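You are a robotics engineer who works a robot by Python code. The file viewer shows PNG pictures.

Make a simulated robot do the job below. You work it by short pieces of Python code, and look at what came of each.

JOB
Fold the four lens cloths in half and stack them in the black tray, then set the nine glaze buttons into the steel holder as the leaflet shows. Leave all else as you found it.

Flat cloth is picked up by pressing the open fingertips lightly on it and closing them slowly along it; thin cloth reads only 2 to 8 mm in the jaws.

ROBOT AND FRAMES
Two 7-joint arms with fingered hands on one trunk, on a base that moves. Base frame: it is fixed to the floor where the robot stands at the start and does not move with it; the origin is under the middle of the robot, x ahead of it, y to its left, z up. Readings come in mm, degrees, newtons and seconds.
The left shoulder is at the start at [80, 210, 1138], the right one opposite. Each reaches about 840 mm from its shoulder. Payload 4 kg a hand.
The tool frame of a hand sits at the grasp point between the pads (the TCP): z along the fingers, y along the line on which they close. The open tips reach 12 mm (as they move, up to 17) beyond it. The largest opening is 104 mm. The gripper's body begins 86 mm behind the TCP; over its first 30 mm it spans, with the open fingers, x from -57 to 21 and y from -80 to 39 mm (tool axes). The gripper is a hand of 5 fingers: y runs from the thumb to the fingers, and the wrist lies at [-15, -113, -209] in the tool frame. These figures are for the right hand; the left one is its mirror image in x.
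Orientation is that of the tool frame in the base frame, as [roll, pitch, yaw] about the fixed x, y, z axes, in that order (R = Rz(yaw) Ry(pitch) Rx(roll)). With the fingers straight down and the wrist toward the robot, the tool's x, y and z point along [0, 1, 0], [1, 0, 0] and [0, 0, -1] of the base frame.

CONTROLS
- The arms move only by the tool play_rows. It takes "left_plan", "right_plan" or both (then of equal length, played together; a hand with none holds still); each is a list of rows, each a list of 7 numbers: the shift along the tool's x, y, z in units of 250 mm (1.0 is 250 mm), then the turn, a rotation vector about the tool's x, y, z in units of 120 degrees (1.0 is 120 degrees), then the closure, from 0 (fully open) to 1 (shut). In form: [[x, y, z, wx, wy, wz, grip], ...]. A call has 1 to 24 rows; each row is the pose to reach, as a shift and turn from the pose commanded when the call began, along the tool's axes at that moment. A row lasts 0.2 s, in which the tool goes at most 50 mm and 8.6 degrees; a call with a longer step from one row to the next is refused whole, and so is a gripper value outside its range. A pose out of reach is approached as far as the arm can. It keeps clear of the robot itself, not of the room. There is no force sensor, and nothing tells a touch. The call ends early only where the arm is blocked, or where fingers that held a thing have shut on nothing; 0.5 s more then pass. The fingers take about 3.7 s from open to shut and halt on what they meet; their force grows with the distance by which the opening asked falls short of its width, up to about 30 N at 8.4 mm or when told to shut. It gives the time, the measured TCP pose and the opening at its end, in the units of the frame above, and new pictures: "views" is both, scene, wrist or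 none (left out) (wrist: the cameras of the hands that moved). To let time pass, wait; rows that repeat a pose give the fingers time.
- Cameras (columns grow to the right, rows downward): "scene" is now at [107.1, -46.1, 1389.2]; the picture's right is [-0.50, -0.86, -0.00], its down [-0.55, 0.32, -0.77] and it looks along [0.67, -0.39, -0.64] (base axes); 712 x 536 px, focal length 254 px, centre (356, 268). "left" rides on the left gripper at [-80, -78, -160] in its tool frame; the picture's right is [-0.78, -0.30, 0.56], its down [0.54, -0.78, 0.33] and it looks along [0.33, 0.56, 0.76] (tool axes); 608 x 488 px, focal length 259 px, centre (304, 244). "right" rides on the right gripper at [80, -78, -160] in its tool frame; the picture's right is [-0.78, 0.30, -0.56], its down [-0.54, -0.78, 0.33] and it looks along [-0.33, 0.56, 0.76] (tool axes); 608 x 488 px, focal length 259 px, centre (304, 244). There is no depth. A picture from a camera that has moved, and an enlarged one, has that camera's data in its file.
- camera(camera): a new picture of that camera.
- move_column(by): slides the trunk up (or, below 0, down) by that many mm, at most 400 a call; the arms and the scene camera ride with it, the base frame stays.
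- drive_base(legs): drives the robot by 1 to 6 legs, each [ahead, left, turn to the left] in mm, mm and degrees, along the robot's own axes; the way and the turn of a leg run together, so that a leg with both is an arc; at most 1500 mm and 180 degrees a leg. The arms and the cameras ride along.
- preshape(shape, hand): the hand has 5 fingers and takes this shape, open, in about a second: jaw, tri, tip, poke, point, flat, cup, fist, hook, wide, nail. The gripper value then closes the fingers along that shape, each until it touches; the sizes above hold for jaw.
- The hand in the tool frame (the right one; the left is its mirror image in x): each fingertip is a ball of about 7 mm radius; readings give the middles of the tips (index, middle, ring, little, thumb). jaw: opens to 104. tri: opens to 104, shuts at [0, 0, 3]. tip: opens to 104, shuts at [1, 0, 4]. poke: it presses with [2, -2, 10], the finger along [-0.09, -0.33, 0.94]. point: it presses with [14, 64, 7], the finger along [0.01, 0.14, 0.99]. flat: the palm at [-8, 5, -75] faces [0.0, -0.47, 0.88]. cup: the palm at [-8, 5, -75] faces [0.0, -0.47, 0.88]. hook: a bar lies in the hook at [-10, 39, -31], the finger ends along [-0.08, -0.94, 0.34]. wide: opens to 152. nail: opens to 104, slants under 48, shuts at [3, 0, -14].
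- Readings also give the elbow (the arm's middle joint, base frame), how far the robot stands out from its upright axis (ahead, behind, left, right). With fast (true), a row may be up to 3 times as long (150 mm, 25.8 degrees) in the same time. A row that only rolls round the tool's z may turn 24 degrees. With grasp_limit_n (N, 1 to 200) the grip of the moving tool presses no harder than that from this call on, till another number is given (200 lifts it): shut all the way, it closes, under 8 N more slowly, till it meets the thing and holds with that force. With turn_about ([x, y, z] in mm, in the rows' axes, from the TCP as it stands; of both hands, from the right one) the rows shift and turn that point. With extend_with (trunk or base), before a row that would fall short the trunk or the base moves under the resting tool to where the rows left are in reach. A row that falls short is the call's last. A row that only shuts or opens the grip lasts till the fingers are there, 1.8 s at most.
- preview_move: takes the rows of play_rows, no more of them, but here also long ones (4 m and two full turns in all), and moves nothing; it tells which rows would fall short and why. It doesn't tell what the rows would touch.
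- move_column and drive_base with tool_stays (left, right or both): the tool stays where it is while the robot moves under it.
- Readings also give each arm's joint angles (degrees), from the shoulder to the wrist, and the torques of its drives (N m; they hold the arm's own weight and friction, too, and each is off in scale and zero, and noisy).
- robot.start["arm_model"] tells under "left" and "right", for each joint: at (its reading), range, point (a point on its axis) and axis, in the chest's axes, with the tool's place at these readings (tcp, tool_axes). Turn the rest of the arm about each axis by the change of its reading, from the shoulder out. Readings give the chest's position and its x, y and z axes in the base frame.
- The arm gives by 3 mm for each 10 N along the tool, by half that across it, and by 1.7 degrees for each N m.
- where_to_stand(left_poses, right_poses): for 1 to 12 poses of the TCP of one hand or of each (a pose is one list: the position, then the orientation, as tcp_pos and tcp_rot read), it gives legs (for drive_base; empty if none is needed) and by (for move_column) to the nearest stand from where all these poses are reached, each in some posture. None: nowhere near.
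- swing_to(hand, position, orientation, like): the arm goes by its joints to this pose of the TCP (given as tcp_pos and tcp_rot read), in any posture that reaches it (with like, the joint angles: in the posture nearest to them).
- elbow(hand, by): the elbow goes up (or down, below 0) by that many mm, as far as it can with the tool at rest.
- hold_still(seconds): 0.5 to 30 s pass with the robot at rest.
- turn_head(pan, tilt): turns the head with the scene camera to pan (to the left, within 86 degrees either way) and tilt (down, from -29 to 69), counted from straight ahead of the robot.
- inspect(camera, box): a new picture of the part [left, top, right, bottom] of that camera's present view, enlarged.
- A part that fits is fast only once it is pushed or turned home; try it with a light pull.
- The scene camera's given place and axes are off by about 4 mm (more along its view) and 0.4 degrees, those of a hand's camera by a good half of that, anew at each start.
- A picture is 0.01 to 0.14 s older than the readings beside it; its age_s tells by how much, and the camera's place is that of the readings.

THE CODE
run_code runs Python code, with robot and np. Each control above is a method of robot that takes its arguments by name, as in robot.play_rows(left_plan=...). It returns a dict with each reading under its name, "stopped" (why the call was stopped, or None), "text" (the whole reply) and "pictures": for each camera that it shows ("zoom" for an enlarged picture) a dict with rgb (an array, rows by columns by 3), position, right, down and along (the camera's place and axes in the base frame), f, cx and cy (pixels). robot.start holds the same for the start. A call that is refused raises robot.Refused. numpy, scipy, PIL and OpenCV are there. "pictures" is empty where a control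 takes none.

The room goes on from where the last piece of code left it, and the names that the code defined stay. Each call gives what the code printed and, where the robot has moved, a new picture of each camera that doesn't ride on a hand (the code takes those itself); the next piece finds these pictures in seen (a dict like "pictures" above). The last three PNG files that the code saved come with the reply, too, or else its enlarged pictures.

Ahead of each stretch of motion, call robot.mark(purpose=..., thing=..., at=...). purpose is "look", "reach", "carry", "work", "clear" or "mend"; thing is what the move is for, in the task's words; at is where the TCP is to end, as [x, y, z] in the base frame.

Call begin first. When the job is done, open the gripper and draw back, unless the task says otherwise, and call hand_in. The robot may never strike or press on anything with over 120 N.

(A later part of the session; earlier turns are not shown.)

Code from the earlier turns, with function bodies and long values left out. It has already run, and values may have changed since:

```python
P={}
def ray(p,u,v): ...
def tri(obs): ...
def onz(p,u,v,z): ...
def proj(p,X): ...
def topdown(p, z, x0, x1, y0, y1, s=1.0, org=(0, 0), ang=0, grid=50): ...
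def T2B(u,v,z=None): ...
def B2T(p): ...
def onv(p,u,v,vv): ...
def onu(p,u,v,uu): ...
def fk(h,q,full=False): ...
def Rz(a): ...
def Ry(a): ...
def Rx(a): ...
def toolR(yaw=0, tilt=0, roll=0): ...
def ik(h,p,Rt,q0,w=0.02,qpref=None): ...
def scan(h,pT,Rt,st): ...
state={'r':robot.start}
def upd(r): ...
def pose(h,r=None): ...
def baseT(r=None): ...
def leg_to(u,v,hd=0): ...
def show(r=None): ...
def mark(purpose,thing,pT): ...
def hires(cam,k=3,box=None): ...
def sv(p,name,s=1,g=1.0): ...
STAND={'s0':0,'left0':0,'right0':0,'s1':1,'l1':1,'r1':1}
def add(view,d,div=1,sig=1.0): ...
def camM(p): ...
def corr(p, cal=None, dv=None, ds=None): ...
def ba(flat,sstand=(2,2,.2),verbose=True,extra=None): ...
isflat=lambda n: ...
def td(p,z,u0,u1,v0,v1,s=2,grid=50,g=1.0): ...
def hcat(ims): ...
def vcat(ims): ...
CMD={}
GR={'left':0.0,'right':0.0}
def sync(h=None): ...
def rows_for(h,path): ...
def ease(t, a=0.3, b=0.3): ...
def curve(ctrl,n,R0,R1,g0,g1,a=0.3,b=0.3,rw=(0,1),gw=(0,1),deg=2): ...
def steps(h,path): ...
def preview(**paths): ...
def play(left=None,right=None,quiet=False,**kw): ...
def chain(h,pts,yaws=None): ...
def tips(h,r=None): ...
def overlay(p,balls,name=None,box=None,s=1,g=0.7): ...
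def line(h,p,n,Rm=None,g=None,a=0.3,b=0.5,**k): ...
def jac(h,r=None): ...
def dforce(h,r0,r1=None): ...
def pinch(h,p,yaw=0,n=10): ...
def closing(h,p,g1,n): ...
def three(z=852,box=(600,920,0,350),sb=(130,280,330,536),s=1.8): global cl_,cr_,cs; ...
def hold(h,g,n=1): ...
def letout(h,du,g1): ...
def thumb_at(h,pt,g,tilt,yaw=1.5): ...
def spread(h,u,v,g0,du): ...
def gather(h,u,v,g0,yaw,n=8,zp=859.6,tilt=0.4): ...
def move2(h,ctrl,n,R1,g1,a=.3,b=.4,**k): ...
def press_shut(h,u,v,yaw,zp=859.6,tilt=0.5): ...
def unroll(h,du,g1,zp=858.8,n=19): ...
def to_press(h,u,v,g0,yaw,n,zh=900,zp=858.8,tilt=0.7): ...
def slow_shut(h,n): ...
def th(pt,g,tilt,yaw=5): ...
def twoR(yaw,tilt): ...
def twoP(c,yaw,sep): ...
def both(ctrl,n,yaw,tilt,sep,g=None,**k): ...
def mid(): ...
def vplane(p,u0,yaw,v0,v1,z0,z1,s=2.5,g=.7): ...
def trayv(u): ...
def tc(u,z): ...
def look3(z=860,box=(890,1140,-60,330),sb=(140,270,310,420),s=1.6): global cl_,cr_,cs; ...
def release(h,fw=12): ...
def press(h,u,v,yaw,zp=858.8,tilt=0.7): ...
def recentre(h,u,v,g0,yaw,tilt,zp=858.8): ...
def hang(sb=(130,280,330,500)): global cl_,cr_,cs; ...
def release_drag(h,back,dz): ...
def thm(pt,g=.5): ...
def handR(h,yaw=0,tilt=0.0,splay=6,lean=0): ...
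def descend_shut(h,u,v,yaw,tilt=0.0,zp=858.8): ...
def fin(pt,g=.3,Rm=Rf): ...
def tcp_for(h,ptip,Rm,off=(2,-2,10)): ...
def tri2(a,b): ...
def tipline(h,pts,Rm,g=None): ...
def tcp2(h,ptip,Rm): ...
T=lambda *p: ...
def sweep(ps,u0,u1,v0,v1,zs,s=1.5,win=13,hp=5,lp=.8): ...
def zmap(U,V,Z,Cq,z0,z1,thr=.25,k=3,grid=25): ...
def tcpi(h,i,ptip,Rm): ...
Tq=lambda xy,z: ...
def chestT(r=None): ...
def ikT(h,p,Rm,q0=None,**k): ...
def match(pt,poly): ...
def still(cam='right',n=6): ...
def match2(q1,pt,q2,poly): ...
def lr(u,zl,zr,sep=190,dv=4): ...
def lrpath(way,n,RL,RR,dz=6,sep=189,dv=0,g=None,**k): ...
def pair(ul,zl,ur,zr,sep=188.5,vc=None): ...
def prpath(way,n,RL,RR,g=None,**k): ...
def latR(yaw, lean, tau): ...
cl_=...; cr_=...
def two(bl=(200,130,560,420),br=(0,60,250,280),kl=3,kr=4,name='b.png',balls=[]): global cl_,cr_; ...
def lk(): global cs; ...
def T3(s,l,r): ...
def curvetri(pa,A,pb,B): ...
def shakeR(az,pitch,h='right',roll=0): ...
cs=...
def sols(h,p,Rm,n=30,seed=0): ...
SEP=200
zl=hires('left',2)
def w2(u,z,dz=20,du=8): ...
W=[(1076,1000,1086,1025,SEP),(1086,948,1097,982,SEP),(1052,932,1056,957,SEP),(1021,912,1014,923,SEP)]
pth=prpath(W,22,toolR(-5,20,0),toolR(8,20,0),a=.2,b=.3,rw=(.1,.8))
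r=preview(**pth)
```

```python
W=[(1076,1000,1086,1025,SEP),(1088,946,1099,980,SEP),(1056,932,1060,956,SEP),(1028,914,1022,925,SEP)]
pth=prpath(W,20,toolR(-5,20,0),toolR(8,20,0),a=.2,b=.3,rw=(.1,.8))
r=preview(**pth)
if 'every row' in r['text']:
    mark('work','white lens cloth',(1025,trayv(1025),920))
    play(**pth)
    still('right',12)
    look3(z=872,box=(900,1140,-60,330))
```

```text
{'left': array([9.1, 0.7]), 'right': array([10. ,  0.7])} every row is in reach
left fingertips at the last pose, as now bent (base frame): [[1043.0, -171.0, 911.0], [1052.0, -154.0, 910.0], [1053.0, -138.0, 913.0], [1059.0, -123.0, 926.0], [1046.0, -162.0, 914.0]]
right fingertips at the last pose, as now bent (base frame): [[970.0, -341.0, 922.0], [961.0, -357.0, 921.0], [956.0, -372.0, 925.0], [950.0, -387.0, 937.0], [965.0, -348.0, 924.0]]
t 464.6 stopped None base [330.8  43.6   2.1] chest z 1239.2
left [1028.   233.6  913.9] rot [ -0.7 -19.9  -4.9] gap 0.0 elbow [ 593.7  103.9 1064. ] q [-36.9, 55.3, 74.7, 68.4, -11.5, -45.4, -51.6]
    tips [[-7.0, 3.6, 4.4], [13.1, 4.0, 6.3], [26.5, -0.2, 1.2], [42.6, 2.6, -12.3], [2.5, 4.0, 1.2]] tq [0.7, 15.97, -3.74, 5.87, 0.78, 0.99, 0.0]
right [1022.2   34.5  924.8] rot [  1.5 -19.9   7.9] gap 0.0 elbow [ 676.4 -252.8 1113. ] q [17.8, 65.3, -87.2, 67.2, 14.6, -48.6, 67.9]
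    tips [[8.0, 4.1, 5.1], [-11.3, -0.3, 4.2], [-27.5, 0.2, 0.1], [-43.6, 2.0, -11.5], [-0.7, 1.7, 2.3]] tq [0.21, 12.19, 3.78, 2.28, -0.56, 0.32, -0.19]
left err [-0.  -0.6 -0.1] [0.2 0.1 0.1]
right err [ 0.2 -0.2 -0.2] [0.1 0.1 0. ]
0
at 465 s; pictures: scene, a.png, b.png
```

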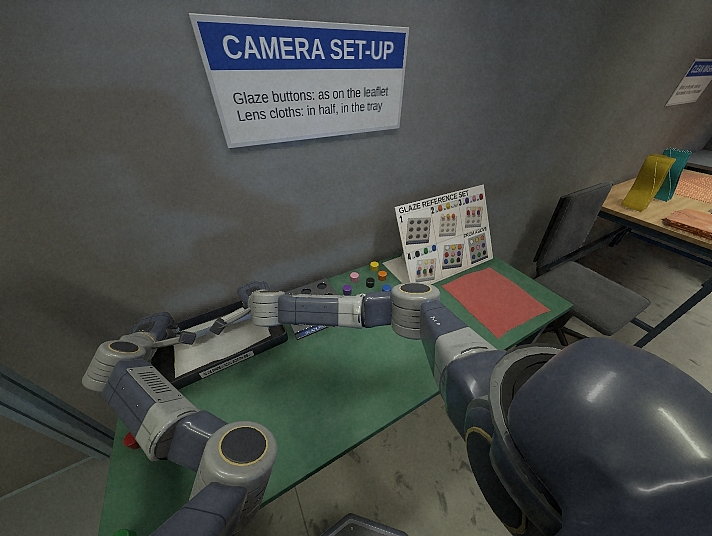

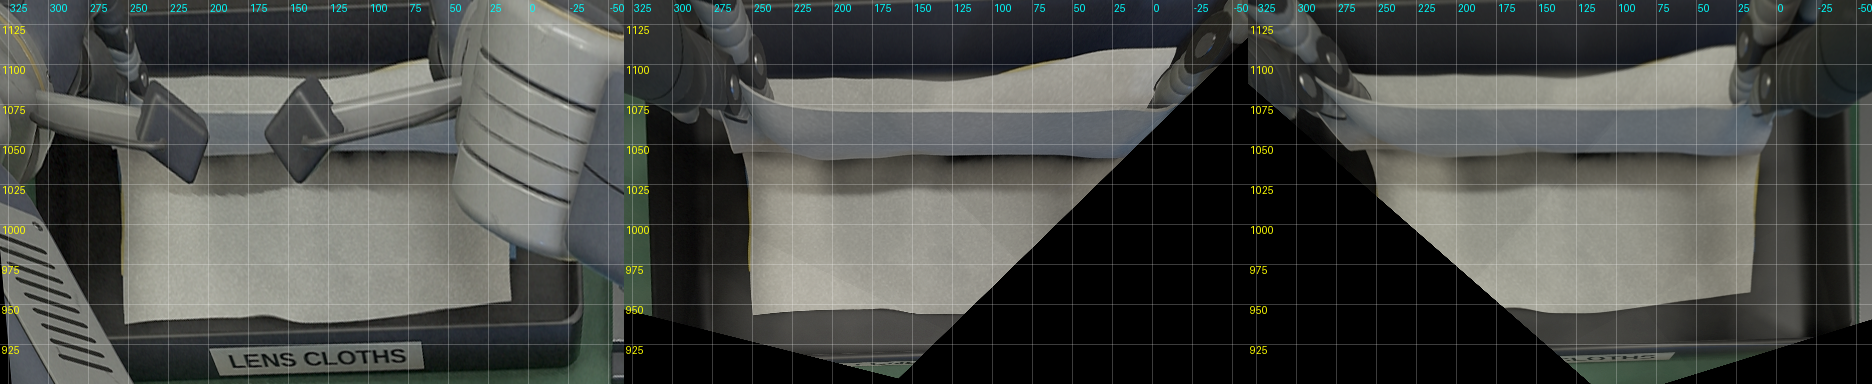

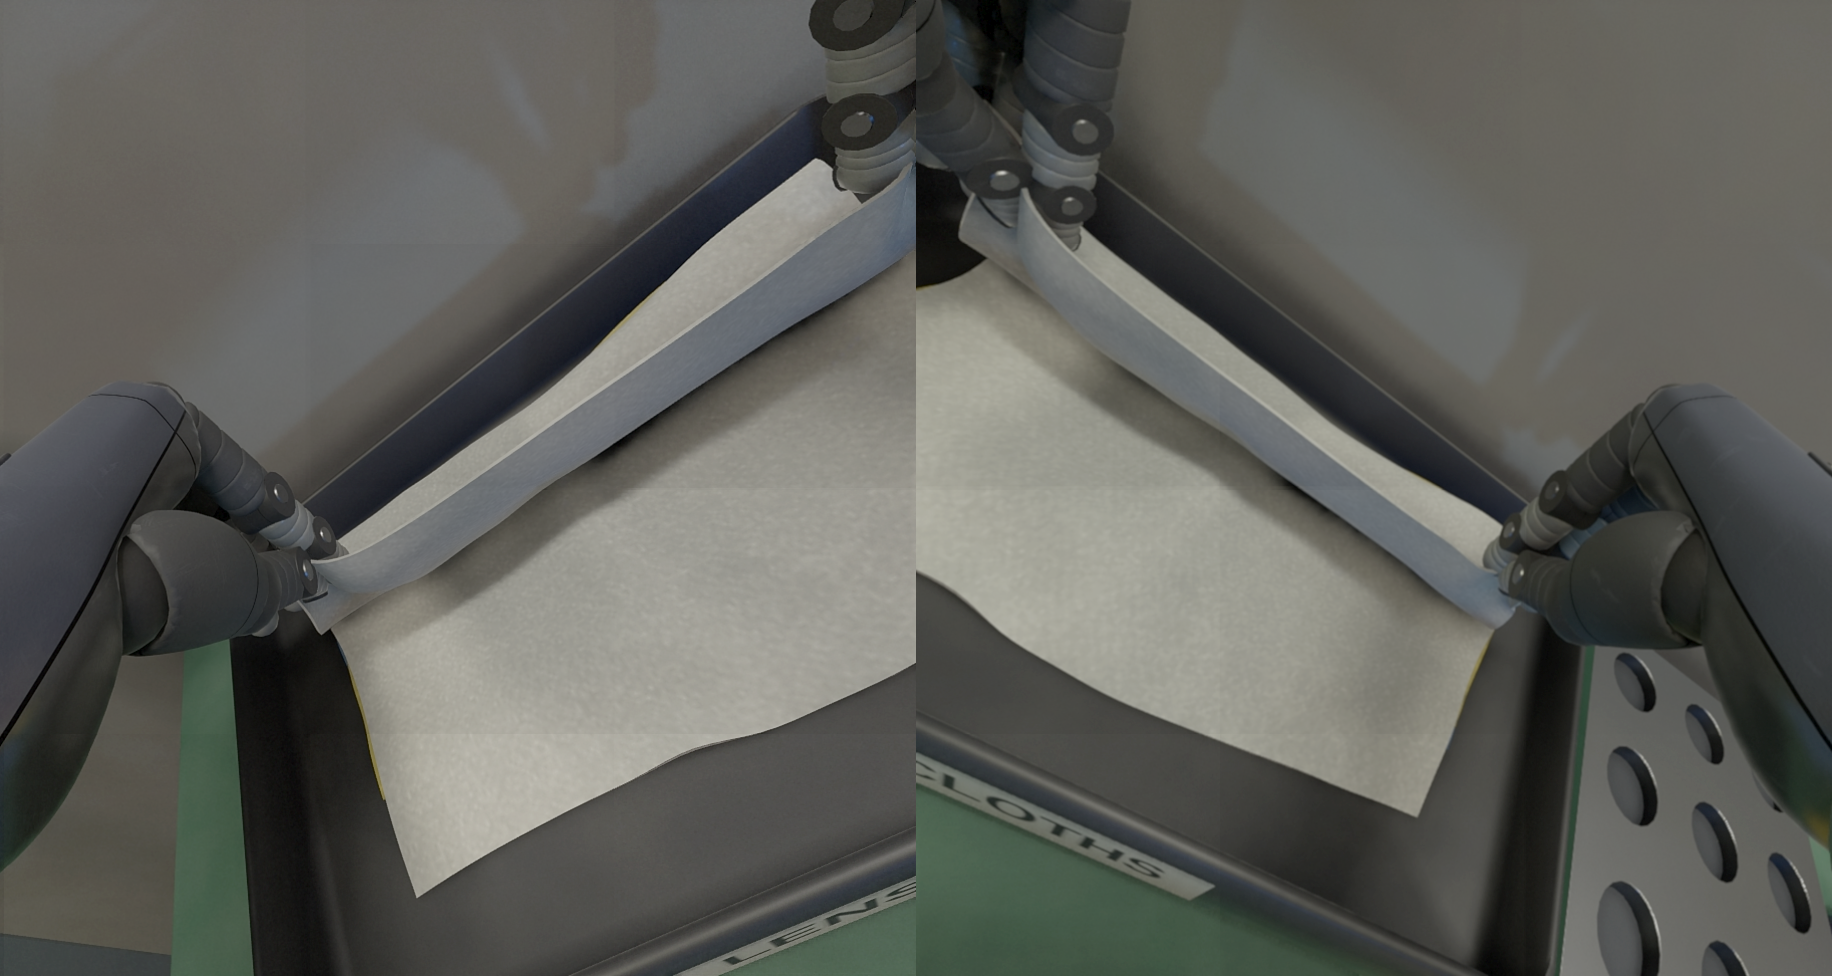

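```python
pth=prpath([(1012,906,1003,911,SEP),(997,896,986,895,SEP)],8,toolR(-5,22,0),toolR(8,22,0),a=.3,b=.4)
r=preview(**pth)
if 'every row' in r['text']:
    mark('work','white lens cloth',(991,trayv(991),896))
    play(**pth)
    still('right',12)
    look3(z=872,box=(900,1140,-60,330))
```

```text
{'left': array([5.8, 0.3]), 'right': array([7.6, 0.3])} every row is in reach
left fingertips at the last pose, as now bent (base frame): [[1014.0, -161.0, 893.0], [1023.0, -144.0, 892.0], [1024.0, -128.0, 894.0], [1029.0, -113.0, 908.0], [1017.0, -152.0, 896.0]]
right fingertips at the last pose, as now bent (base frame): [[936.0, -329.0, 892.0], [927.0, -345.0, 891.0], [922.0, -360.0, 895.0], [916.0, -375.0, 907.0], [931.0, -336.0, 894.0]]
t 466.6 stopped None base [330.8  43.6   2.1] chest z 1239.6
left [996.4 232.3 895.5] rot [ -0.7 -22.   -4.8] gap 0.0 elbow [ 558.4  100.6 1036. ] q [-42.9, 48.1, 76.9, 75.6, -2.7, -44.9, -53.8]
    tips [[-7.0, 3.6, 4.4], [13.1, 4.0, 6.3], [26.5, -0.2, 1.2], [42.6, 2.6, -12.3], [3.1, 4.4, 2.0]] tq [0.31, 14.6, -3.47, 7.16, 0.75, 0.82, 0.06]
right [986.   32.7 894.5] rot [  1.3 -21.9   7.9] gap 0.0 elbow [ 654.8 -265.7 1084. ] q [21.9, 58.7, -90.7, 74.0, 2.9, -50.5, 74.6]
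    tips [[8.0, 4.1, 5.1], [-11.3, -0.3, 4.2], [-27.5, 0.2, 0.1], [-43.6, 2.0, -11.5], [-0.7, 1.7, 2.3]] tq [0.68, 10.58, 3.19, 3.0, -0.7, 0.22, -0.12]
left err [-0.6 -0.6 -0.5] [ 0.2 -0.   0.2]
right err [-0.  -0.5 -0.5] [-0.2  0.1 -0. ]
0
at 467 s; pictures: scene, a.png, b.png
```

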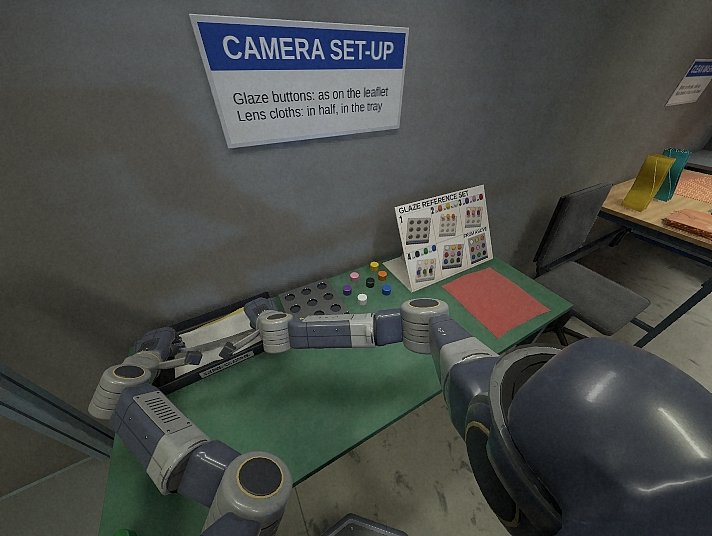

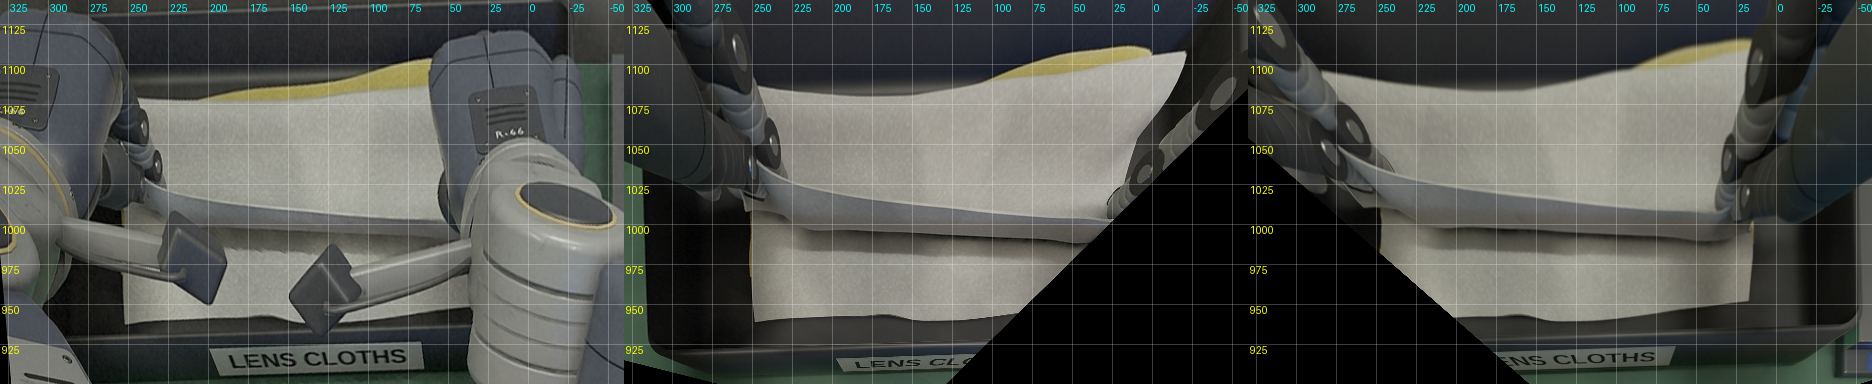

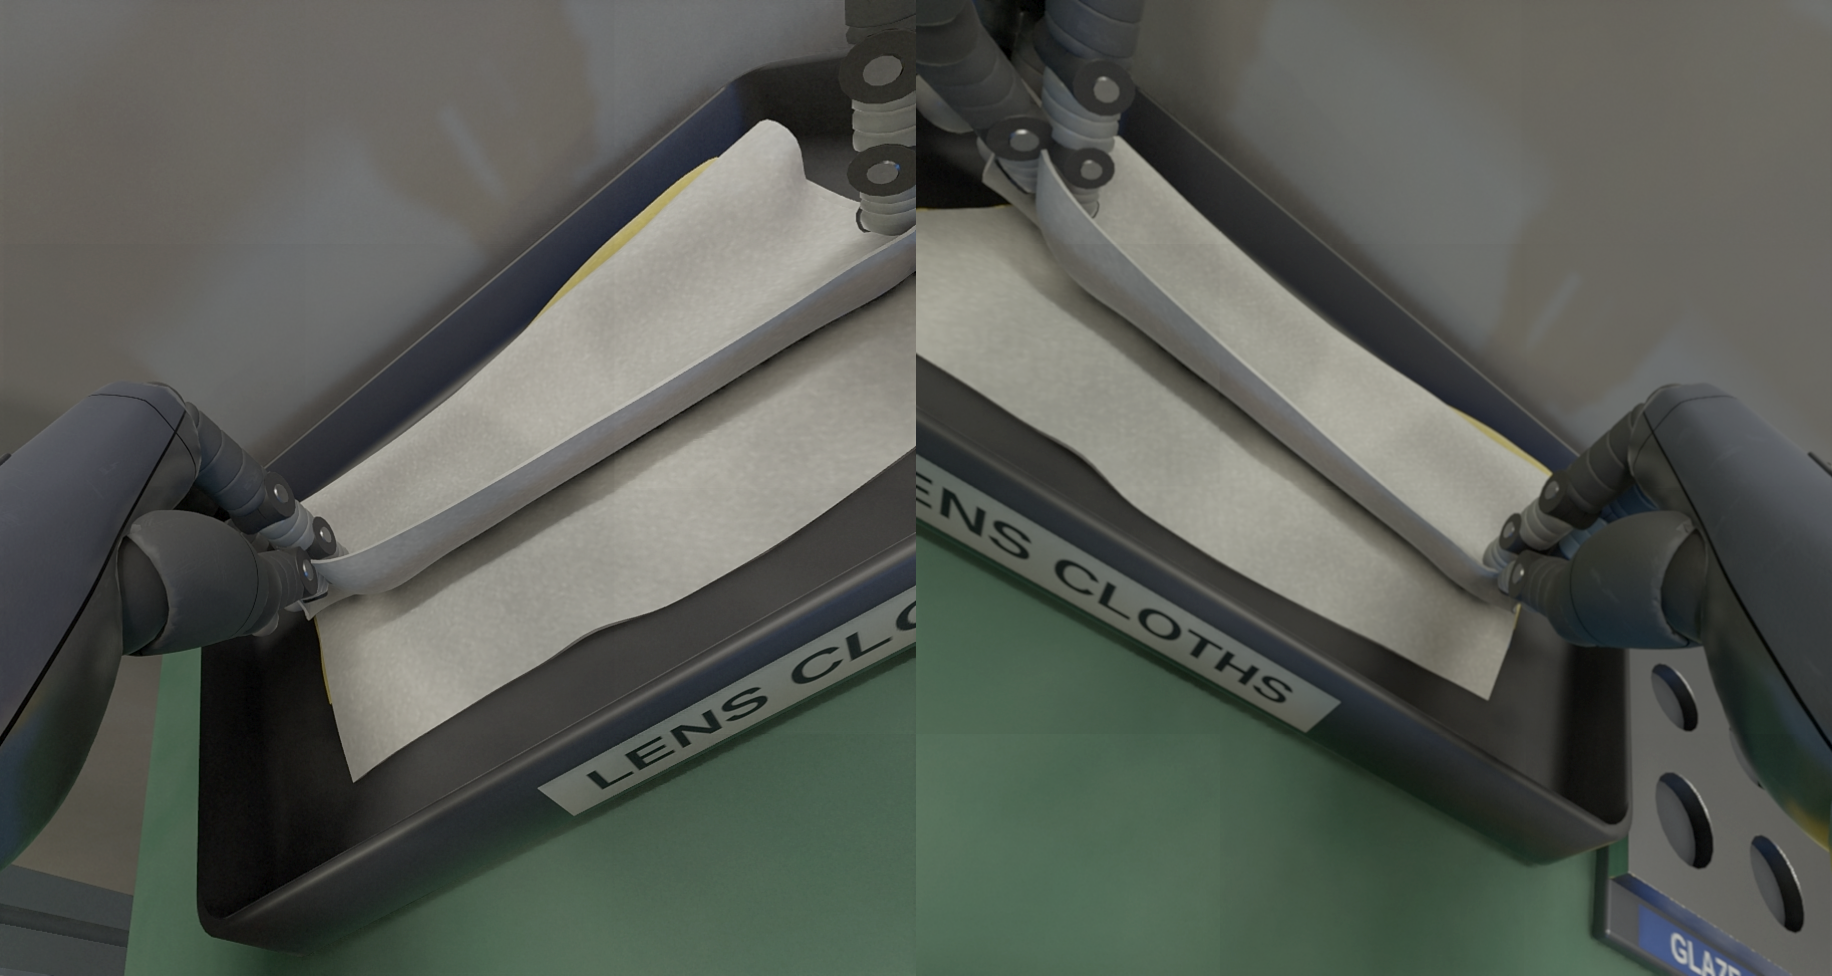

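```python
seq=[(993,894,22,1),(988,892,22,1),(985,891,21,.93),(983,891,20,.87),(981,893,18.5,.82),(979,898,17,.78),(976,907,15,.75),(972,919,13,.73),(967,933,11.5,.72),(962,947,10.5,.72),(958,958,10,.72),(956,964,10,.72)]
pth={'left':[],'right':[]}
for i,(u,z,t,g) in enumerate(seq):
    sp=SEP+(0 if i<3 else min(i-2,6)*2.0)
    a,b=pair(u,z,u-10+max(0,i-4)*2.3,z-1,sep=sp)
    pth['left'].append((a,toolR(-5,t,0),g));pth['right'].append((b,toolR(8,t,0),g))
r=preview(**pth)
if 'every row' in r['text']:
    mark('clear','white lens cloth',(959,trayv(959),964))
    play(**pth)
    still('right')
    look3(z=866,box=(900,1140,-60,330))
```

```text
{'left': array([14.9,  2. ]), 'right': array([14.3,  2. ])} every row is in reach
left fingertips at the last pose, as now bent (base frame): [[977.0, -141.0, 959.0], [986.0, -124.0, 958.0], [987.0, -108.0, 962.0], [995.0, -94.0, 976.0], [981.0, -132.0, 962.0]]
right fingertips at the last pose, as now bent (base frame): [[911.0, -327.0, 959.0], [901.0, -343.0, 959.0], [897.0, -358.0, 963.0], [893.0, -374.0, 975.0], [905.0, -334.0, 961.0]]
t 469.5 stopped None base [330.8  43.6   2.1] chest z 1240.3
left [955.8 237.  963.8] rot [ -0.5 -10.2  -4.8] gap 30.1 elbow [ 581.6   77.5 1078. ] q [-43.5, 58.4, 73.5, 86.2, -24.4, -66.4, -44.9]
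    tips [[-5.1, 21.0, 3.4], [10.3, 22.1, 2.2], [27.4, 21.6, 0.2], [42.7, 24.4, -11.6], [0.1, -23.0, 2.5]] tq [0.52, 15.87, -4.21, 4.67, 0.77, 0.7, 0.08]
right [961.7  25.7 963.2] rot [  0.7 -10.1   8.1] gap 27.1 elbow [ 677.9 -278.1 1139. ] q [22.6, 70.6, -85.8, 80.9, 30.2, -63.6, 60.9]
    tips [[6.2, 20.9, 4.3], [-11.7, 21.9, 4.1], [-27.1, 22.9, 0.1], [-42.3, 24.2, -11.3], [-0.4, -22.6, 2.8]] tq [-0.28, 11.28, 4.22, 2.12, -0.53, 0.32, -0.16]
left err [-0.2 -0.6 -0.2] [-0.1 -0.2  0.2]
right err [-0.4 -0.   0.2] [ 0.  -0.1  0.1]
0
at 469 s; pictures: scene, a.png, b.png
```

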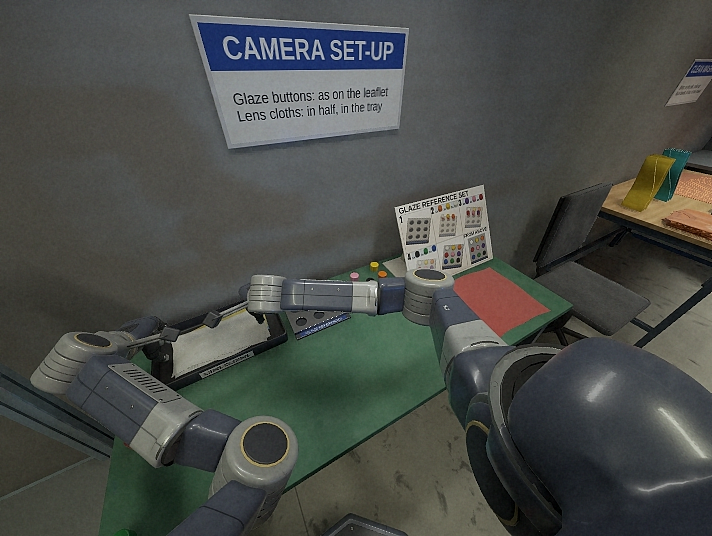

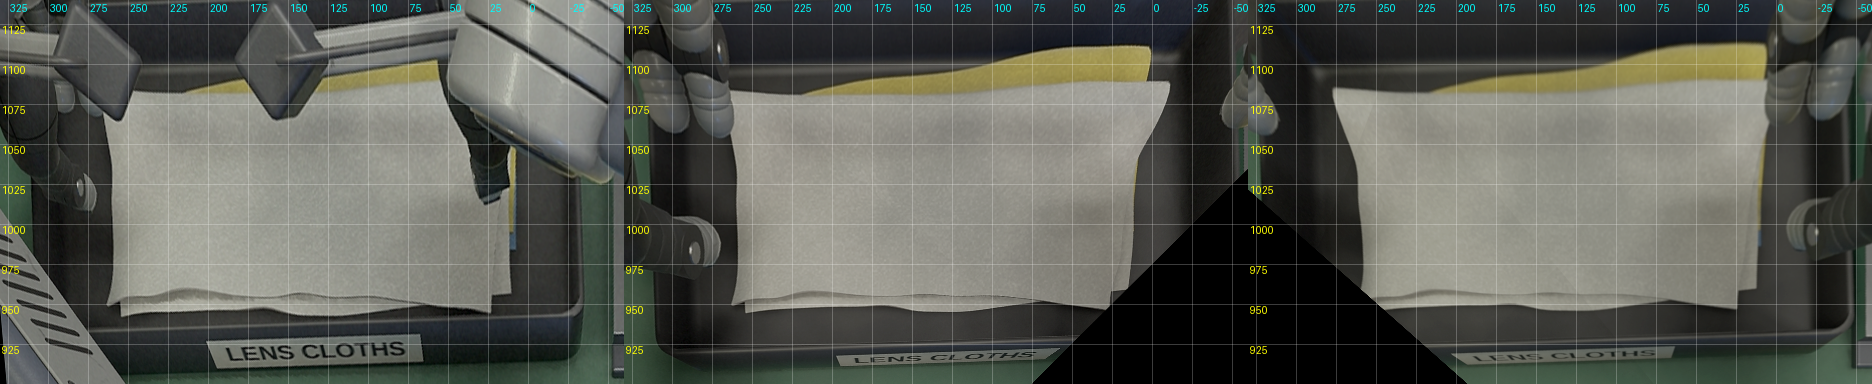

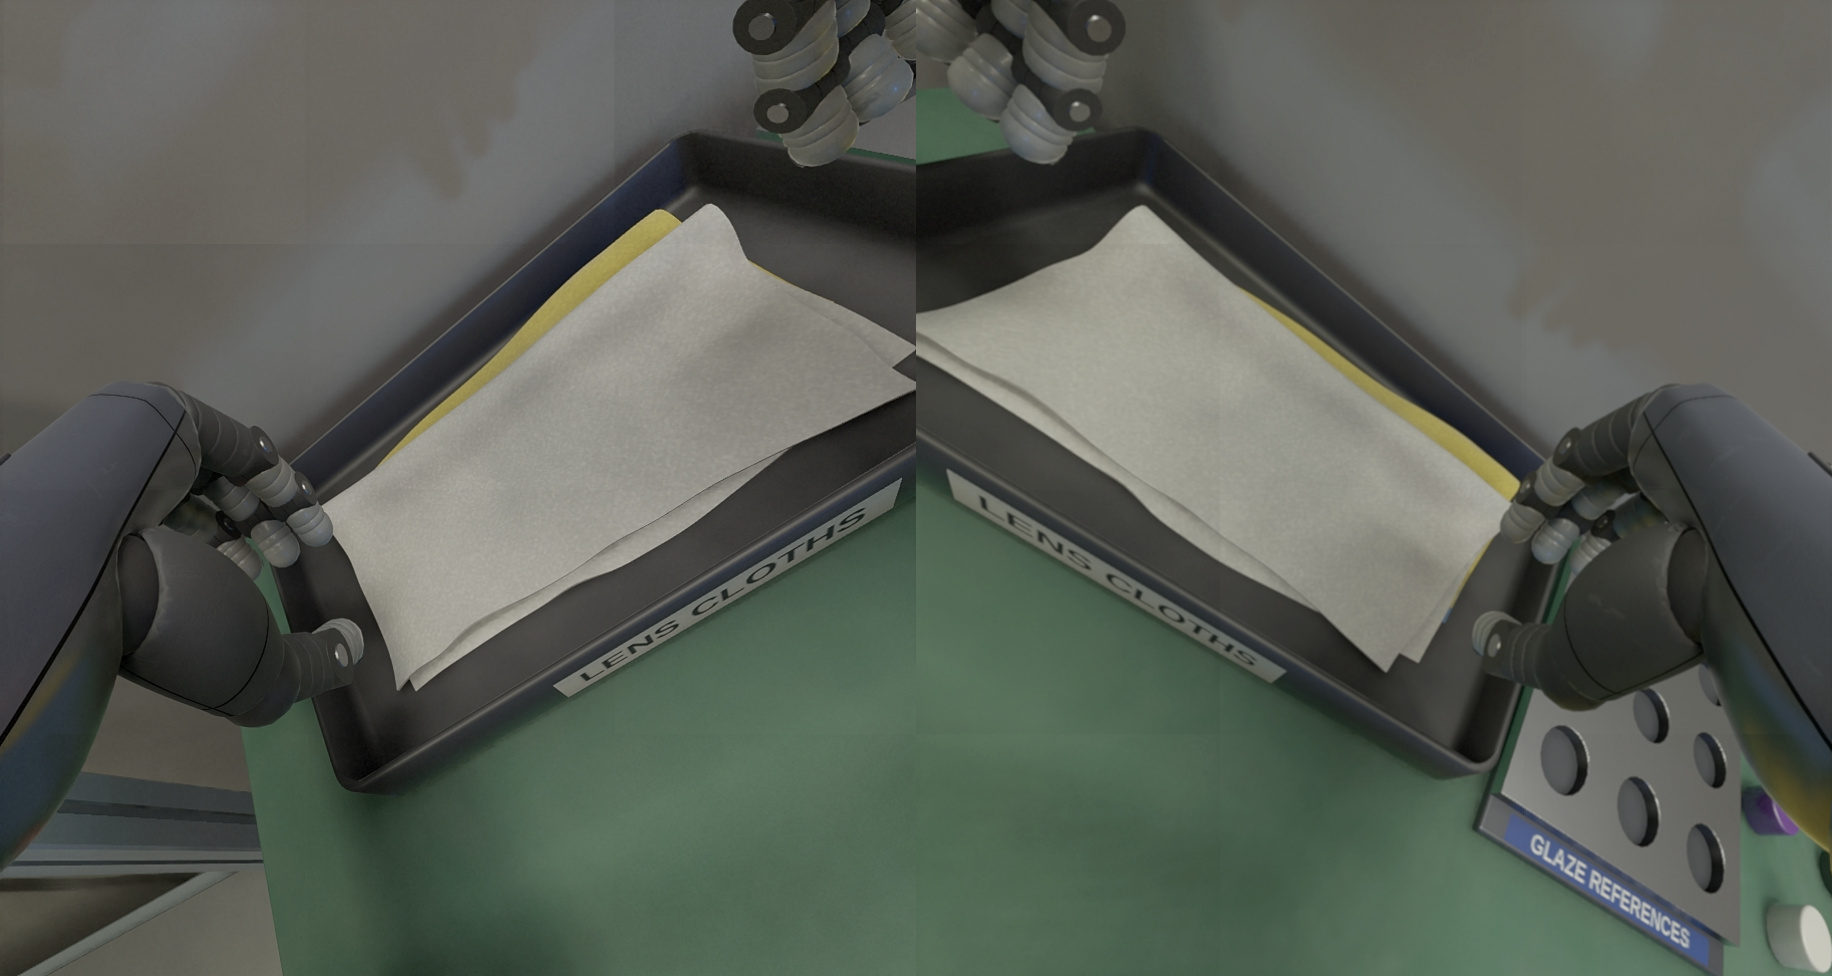

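```python
print(STAND)
def rel2T(p,hd0,stand):
    # point p (T frame) as seen from `stand`=(u,v,heading) -> where it rides now
    b=baseT();q=Rz(-stand[2])@(np.array(p,float)-[stand[0],stand[1],0]);return Rz(b[2])@q+[b[0],b[1],0]
ST=(270,-600,-8)
tl=rel2T((762,-608,965),0,ST);tr=rel2T((755,-808,965),0,ST);dh=baseT()[2]-ST[2]
print(tl,tr,dh)
L=curve([CMD['left'][0],(900,200,985),tl],14,CMD['left'][1],Rz(dh)@handR('left',-2,2),GR['left'],.3,.25,.35)
R_=curve([CMD['right'][0],(905,-10,985),tr],14,CMD['right'][1],Rz(dh)@handR('right',-2,2),GR['right'],.3,.25,.35)
dn=lambda P:[(P[-1][0]-[0,0,z],P[-1][1],.3) for z in (35,70,105)]
r=preview(left=L+dn(L),right=R_+dn(R_))
o=ikT('left',tl,L[-1][1]);print(o[0],o[2][3]);o=ikT('right',tr,R_[-1][1]);print(o[0],o[2][3])
```

```text
{'s0': 0, 'left0': 0, 'right0': 0, 's1': 1, 'l1': 1, 'r1': 1, 'l2': 1, 'r2': 1}
[816.6 122.  965. ] [844.8 -76.1 965. ] 10.099999999999998
{'left': array([35. ,  0.9]), 'right': array([35. ,  0.9])} every row is in reach
left fingertips at the last pose, as now bent (base frame): [[821.0, -202.0, 856.0], [828.0, -186.0, 857.0], [833.0, -171.0, 860.0], [840.0, -156.0, 872.0], [782.0, -181.0, 855.0]]
right fingertips at the last pose, as now bent (base frame): [[778.0, -380.0, 857.0], [777.0, -397.0, 857.0], [775.0, -413.0, 861.0], [774.0, -429.0, 873.0], [735.0, -381.0, 856.0]]
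[-80.2  56.   79.9 107.2 -46.5 -70.6 -19.2] [ 437.7   14.9 1069.6]
[ 50.9  72.  -92.7 108.1  42.8 -66.2  50.8] [ 595.  -387.1 1148.7]
at 469 s; pictures: scene
```

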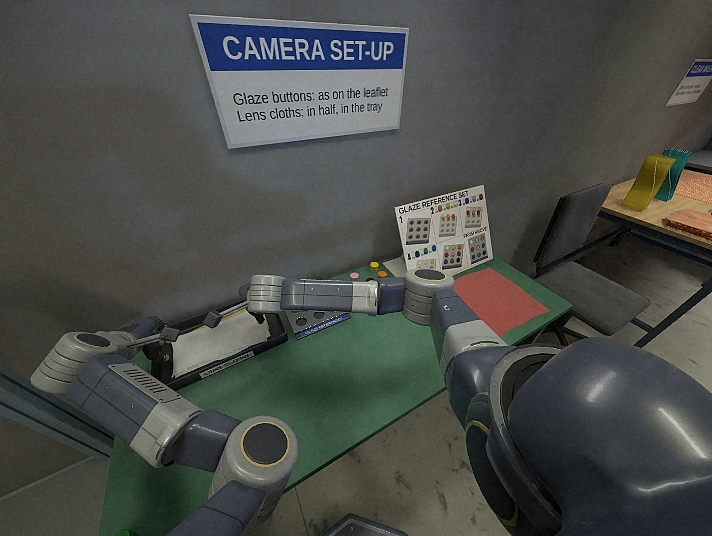

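```python
s0=corr(dict(robot.camera(camera='scene')['pictures']['scene'],cam='scene',r=state['r']))
print('chair seat corners',[onz(s0,x,y,470) for x,y in [(610,337),(651,306),(575,318),(537,277)]])
mark('reach','red lens cloth',(759,-708,965))
play(left=L,right=R_,quiet=True)
def legs_via(pts):
    b=np.array(baseT(),float);out=[]
    for u,v,hd in pts:
        d=Rz(-b[2])[:2,:2]@(np.array([u,v])-b[:2]);th=np.radians(hd-b[2])
        if abs(th)>1e-4:
            V=np.array([[np.sin(th),-(1-np.cos(th))],[1-np.cos(th),np.sin(th)]])/th;d=np.linalg.solve(V,d)
        out.append([float(d[0]),float(d[1]),float(hd-b[2])]);b=np.array([u,v,hd],float)
    return out
lg=legs_via([(305,-60,2.1),ST]);print(lg)
```

```text
chair seat corners [array([  505.9, -1415.5,   470. ]), array([  501.9, -1842.4,   470. ]), array([  650.7, -1390.5,   470. ]), array([  940.4, -1525. ,   470. ])]
[[-29.598986802164603, -102.59431795842566, 2.220446049250313e-15], [-7.172088792573371, -541.7868691852972, -10.1]]
at 473 s; pictures: scene
```

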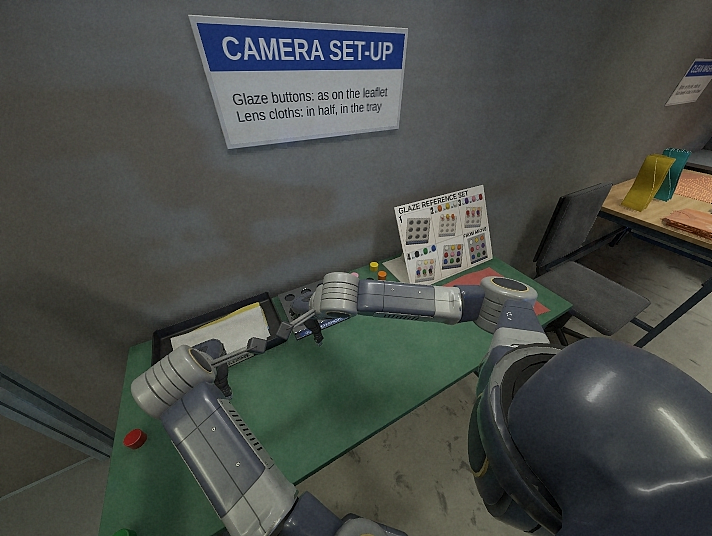

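```python
P['r5']=hires('right',3);P['l5']=hires('left',3)
r=upd(robot.drive_base(legs=lg));sync();show()
cs=hires('scene',3,(150,220,470,520));cl_=hires('left',2);cr_=hires('right',2)
hcat([td(p,852,600,920,-880,-530,1.8) for p in (cs,cl_,cr_)]).save('a.png')
two(bl=None,br=None,kl=2,kr=2)
```

```text
t 477.6 stopped None base [ 271.6 -603.5   -8.1] chest z 1240.4
left [ 760.4 -612.4  964.6] rot [ 0.  -2.2 -8.2] gap 70.8 elbow [ 366.3 -647.4 1066. ] q [-80.5, 55.1, 79.6, 107.7, -45.8, -70.9, -19.0]
    tips [[-6.1, 43.2, 4.5], [12.2, 42.9, 3.3], [28.7, 44.7, 0.5], [41.7, 45.9, -14.0], [0.2, -44.8, 2.5]] tq [0.52, 11.75, -3.88, 4.76, 0.49, 0.91, 0.04]
right [ 753.4 -812.3  965.3] rot [ 0.2 -2.1  3.8] gap 73.3 elbow [  449.7 -1070.6  1138. ] q [50.8, 69.9, -91.2, 108.4, 41.6, -68.1, 49.6]
    tips [[5.1, 43.1, 4.1], [-10.7, 42.9, 4.3], [-28.3, 44.4, 0.4], [-42.2, 44.9, -12.6], [0.4, -44.2, 2.6]] tq [-0.7, 7.72, 3.93, 2.26, -0.48, 0.44, -0.09]
at 478 s; pictures: scene, a.png, b.png
```

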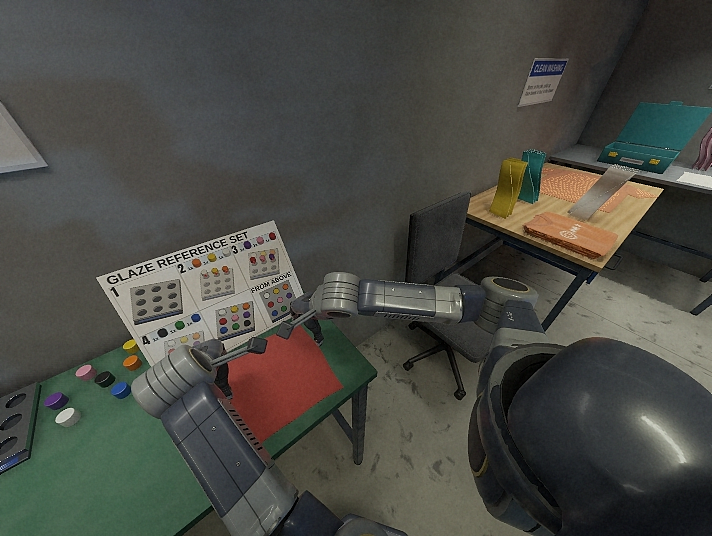

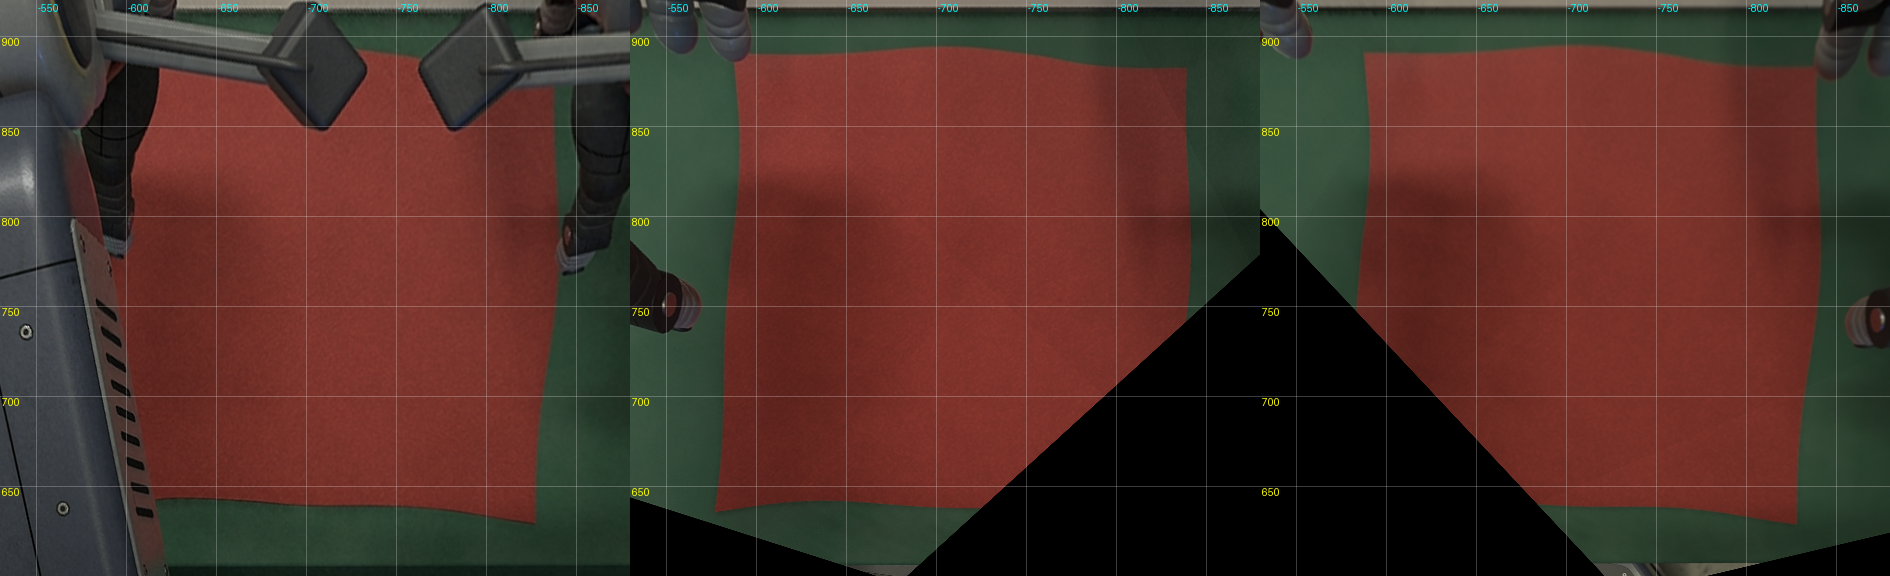

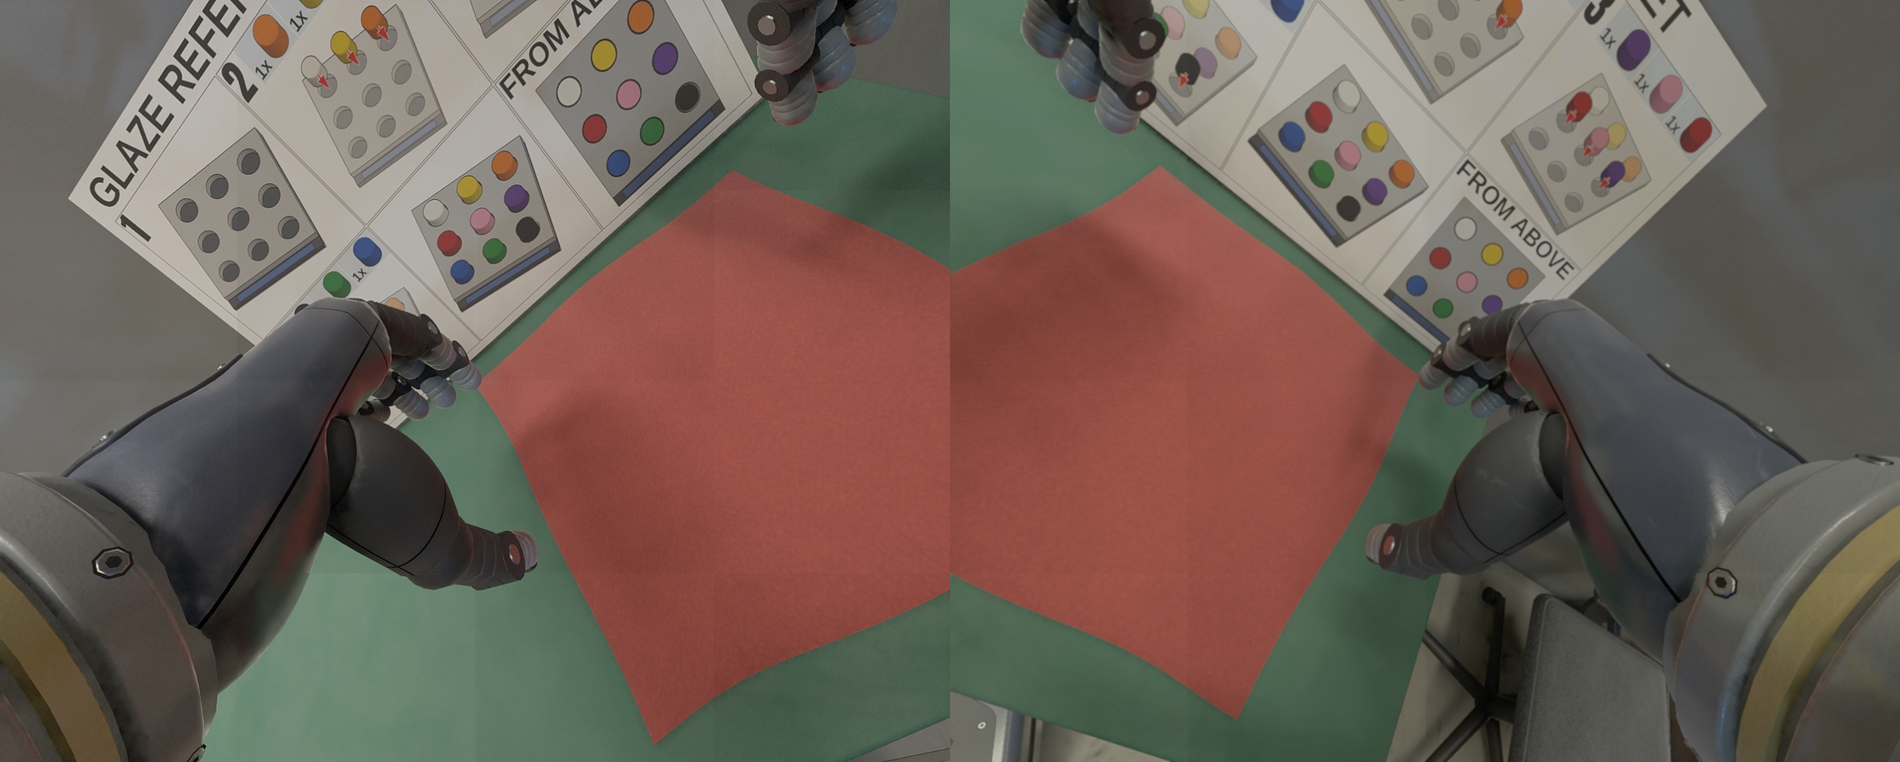

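```python
L=descend_shut('left',764-6,-610,-2,.7,zp=859.7)
R_=descend_shut('right',756+6,-814,-2,.35,zp=859.7)
r=preview(left=L,right=R_)
if 'every row' in r['text']:
    mark('reach','red lens cloth',(760,-712,860))
    play(left=L,right=R_)
    still('right')
    three(z=852,box=(600,920,-880,-530),sb=(150,250,420,500))
```

```text
{'left': array([21.2,  0.4]), 'right': array([21.5,  0.5])} every row is in reach
left fingertips at the last pose, as now bent (base frame): [[514.0, -873.0, 856.0], [522.0, -858.0, 857.0], [532.0, -844.0, 860.0], [540.0, -832.0, 874.0], [441.0, -824.0, 856.0]]
right fingertips at the last pose, as now bent (base frame): [[450.0, -1045.0, 856.0], [445.0, -1061.0, 856.0], [441.0, -1078.0, 860.0], [437.0, -1092.0, 873.0], [366.0, -1024.0, 856.0]]
t 483.9 stopped None base [ 271.6 -603.6   -8.1] chest z 1240.2
left [ 758.6 -609.9  860.4] rot [-0.1 -0.8 -8.2] gap 9.4 elbow [ 347.8 -611.7 1026. ] q [-85.2, 44.4, 91.4, 98.9, -35.8, -58.5, -14.3]
    tips [[-5.0, -7.4, 0.2], [11.9, 19.0, 2.3], [27.6, 5.4, 1.5], [43.4, 6.6, -11.8], [3.6, 4.3, -5.7]] tq [0.28, 9.11, -2.95, 6.04, -0.08, 0.37, 0.05]
right [ 762.5 -813.7  861.2] rot [-0.1 -0.3  3.8] gap 4.3 elbow [  440.1 -1051.8  1092. ] q [50.6, 59.6, -101.2, 97.0, 30.8, -56.7, 48.9]
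    tips [[4.9, -5.2, 1.1], [-11.5, 12.9, 1.9], [-27.7, 0.3, 0.0], [-43.4, 1.6, -12.3], [-4.3, 2.2, -2.7]] tq [0.73, 7.45, 2.22, 3.08, 0.01, 0.02, -0.16]
left err [0.6 0.1 0.7] [-0.  -0.1 -0.2]
right err [0.5 0.3 1.5] [-0.1  0.  -0.2]
0
at 484 s; pictures: scene, a.png, b.png
```

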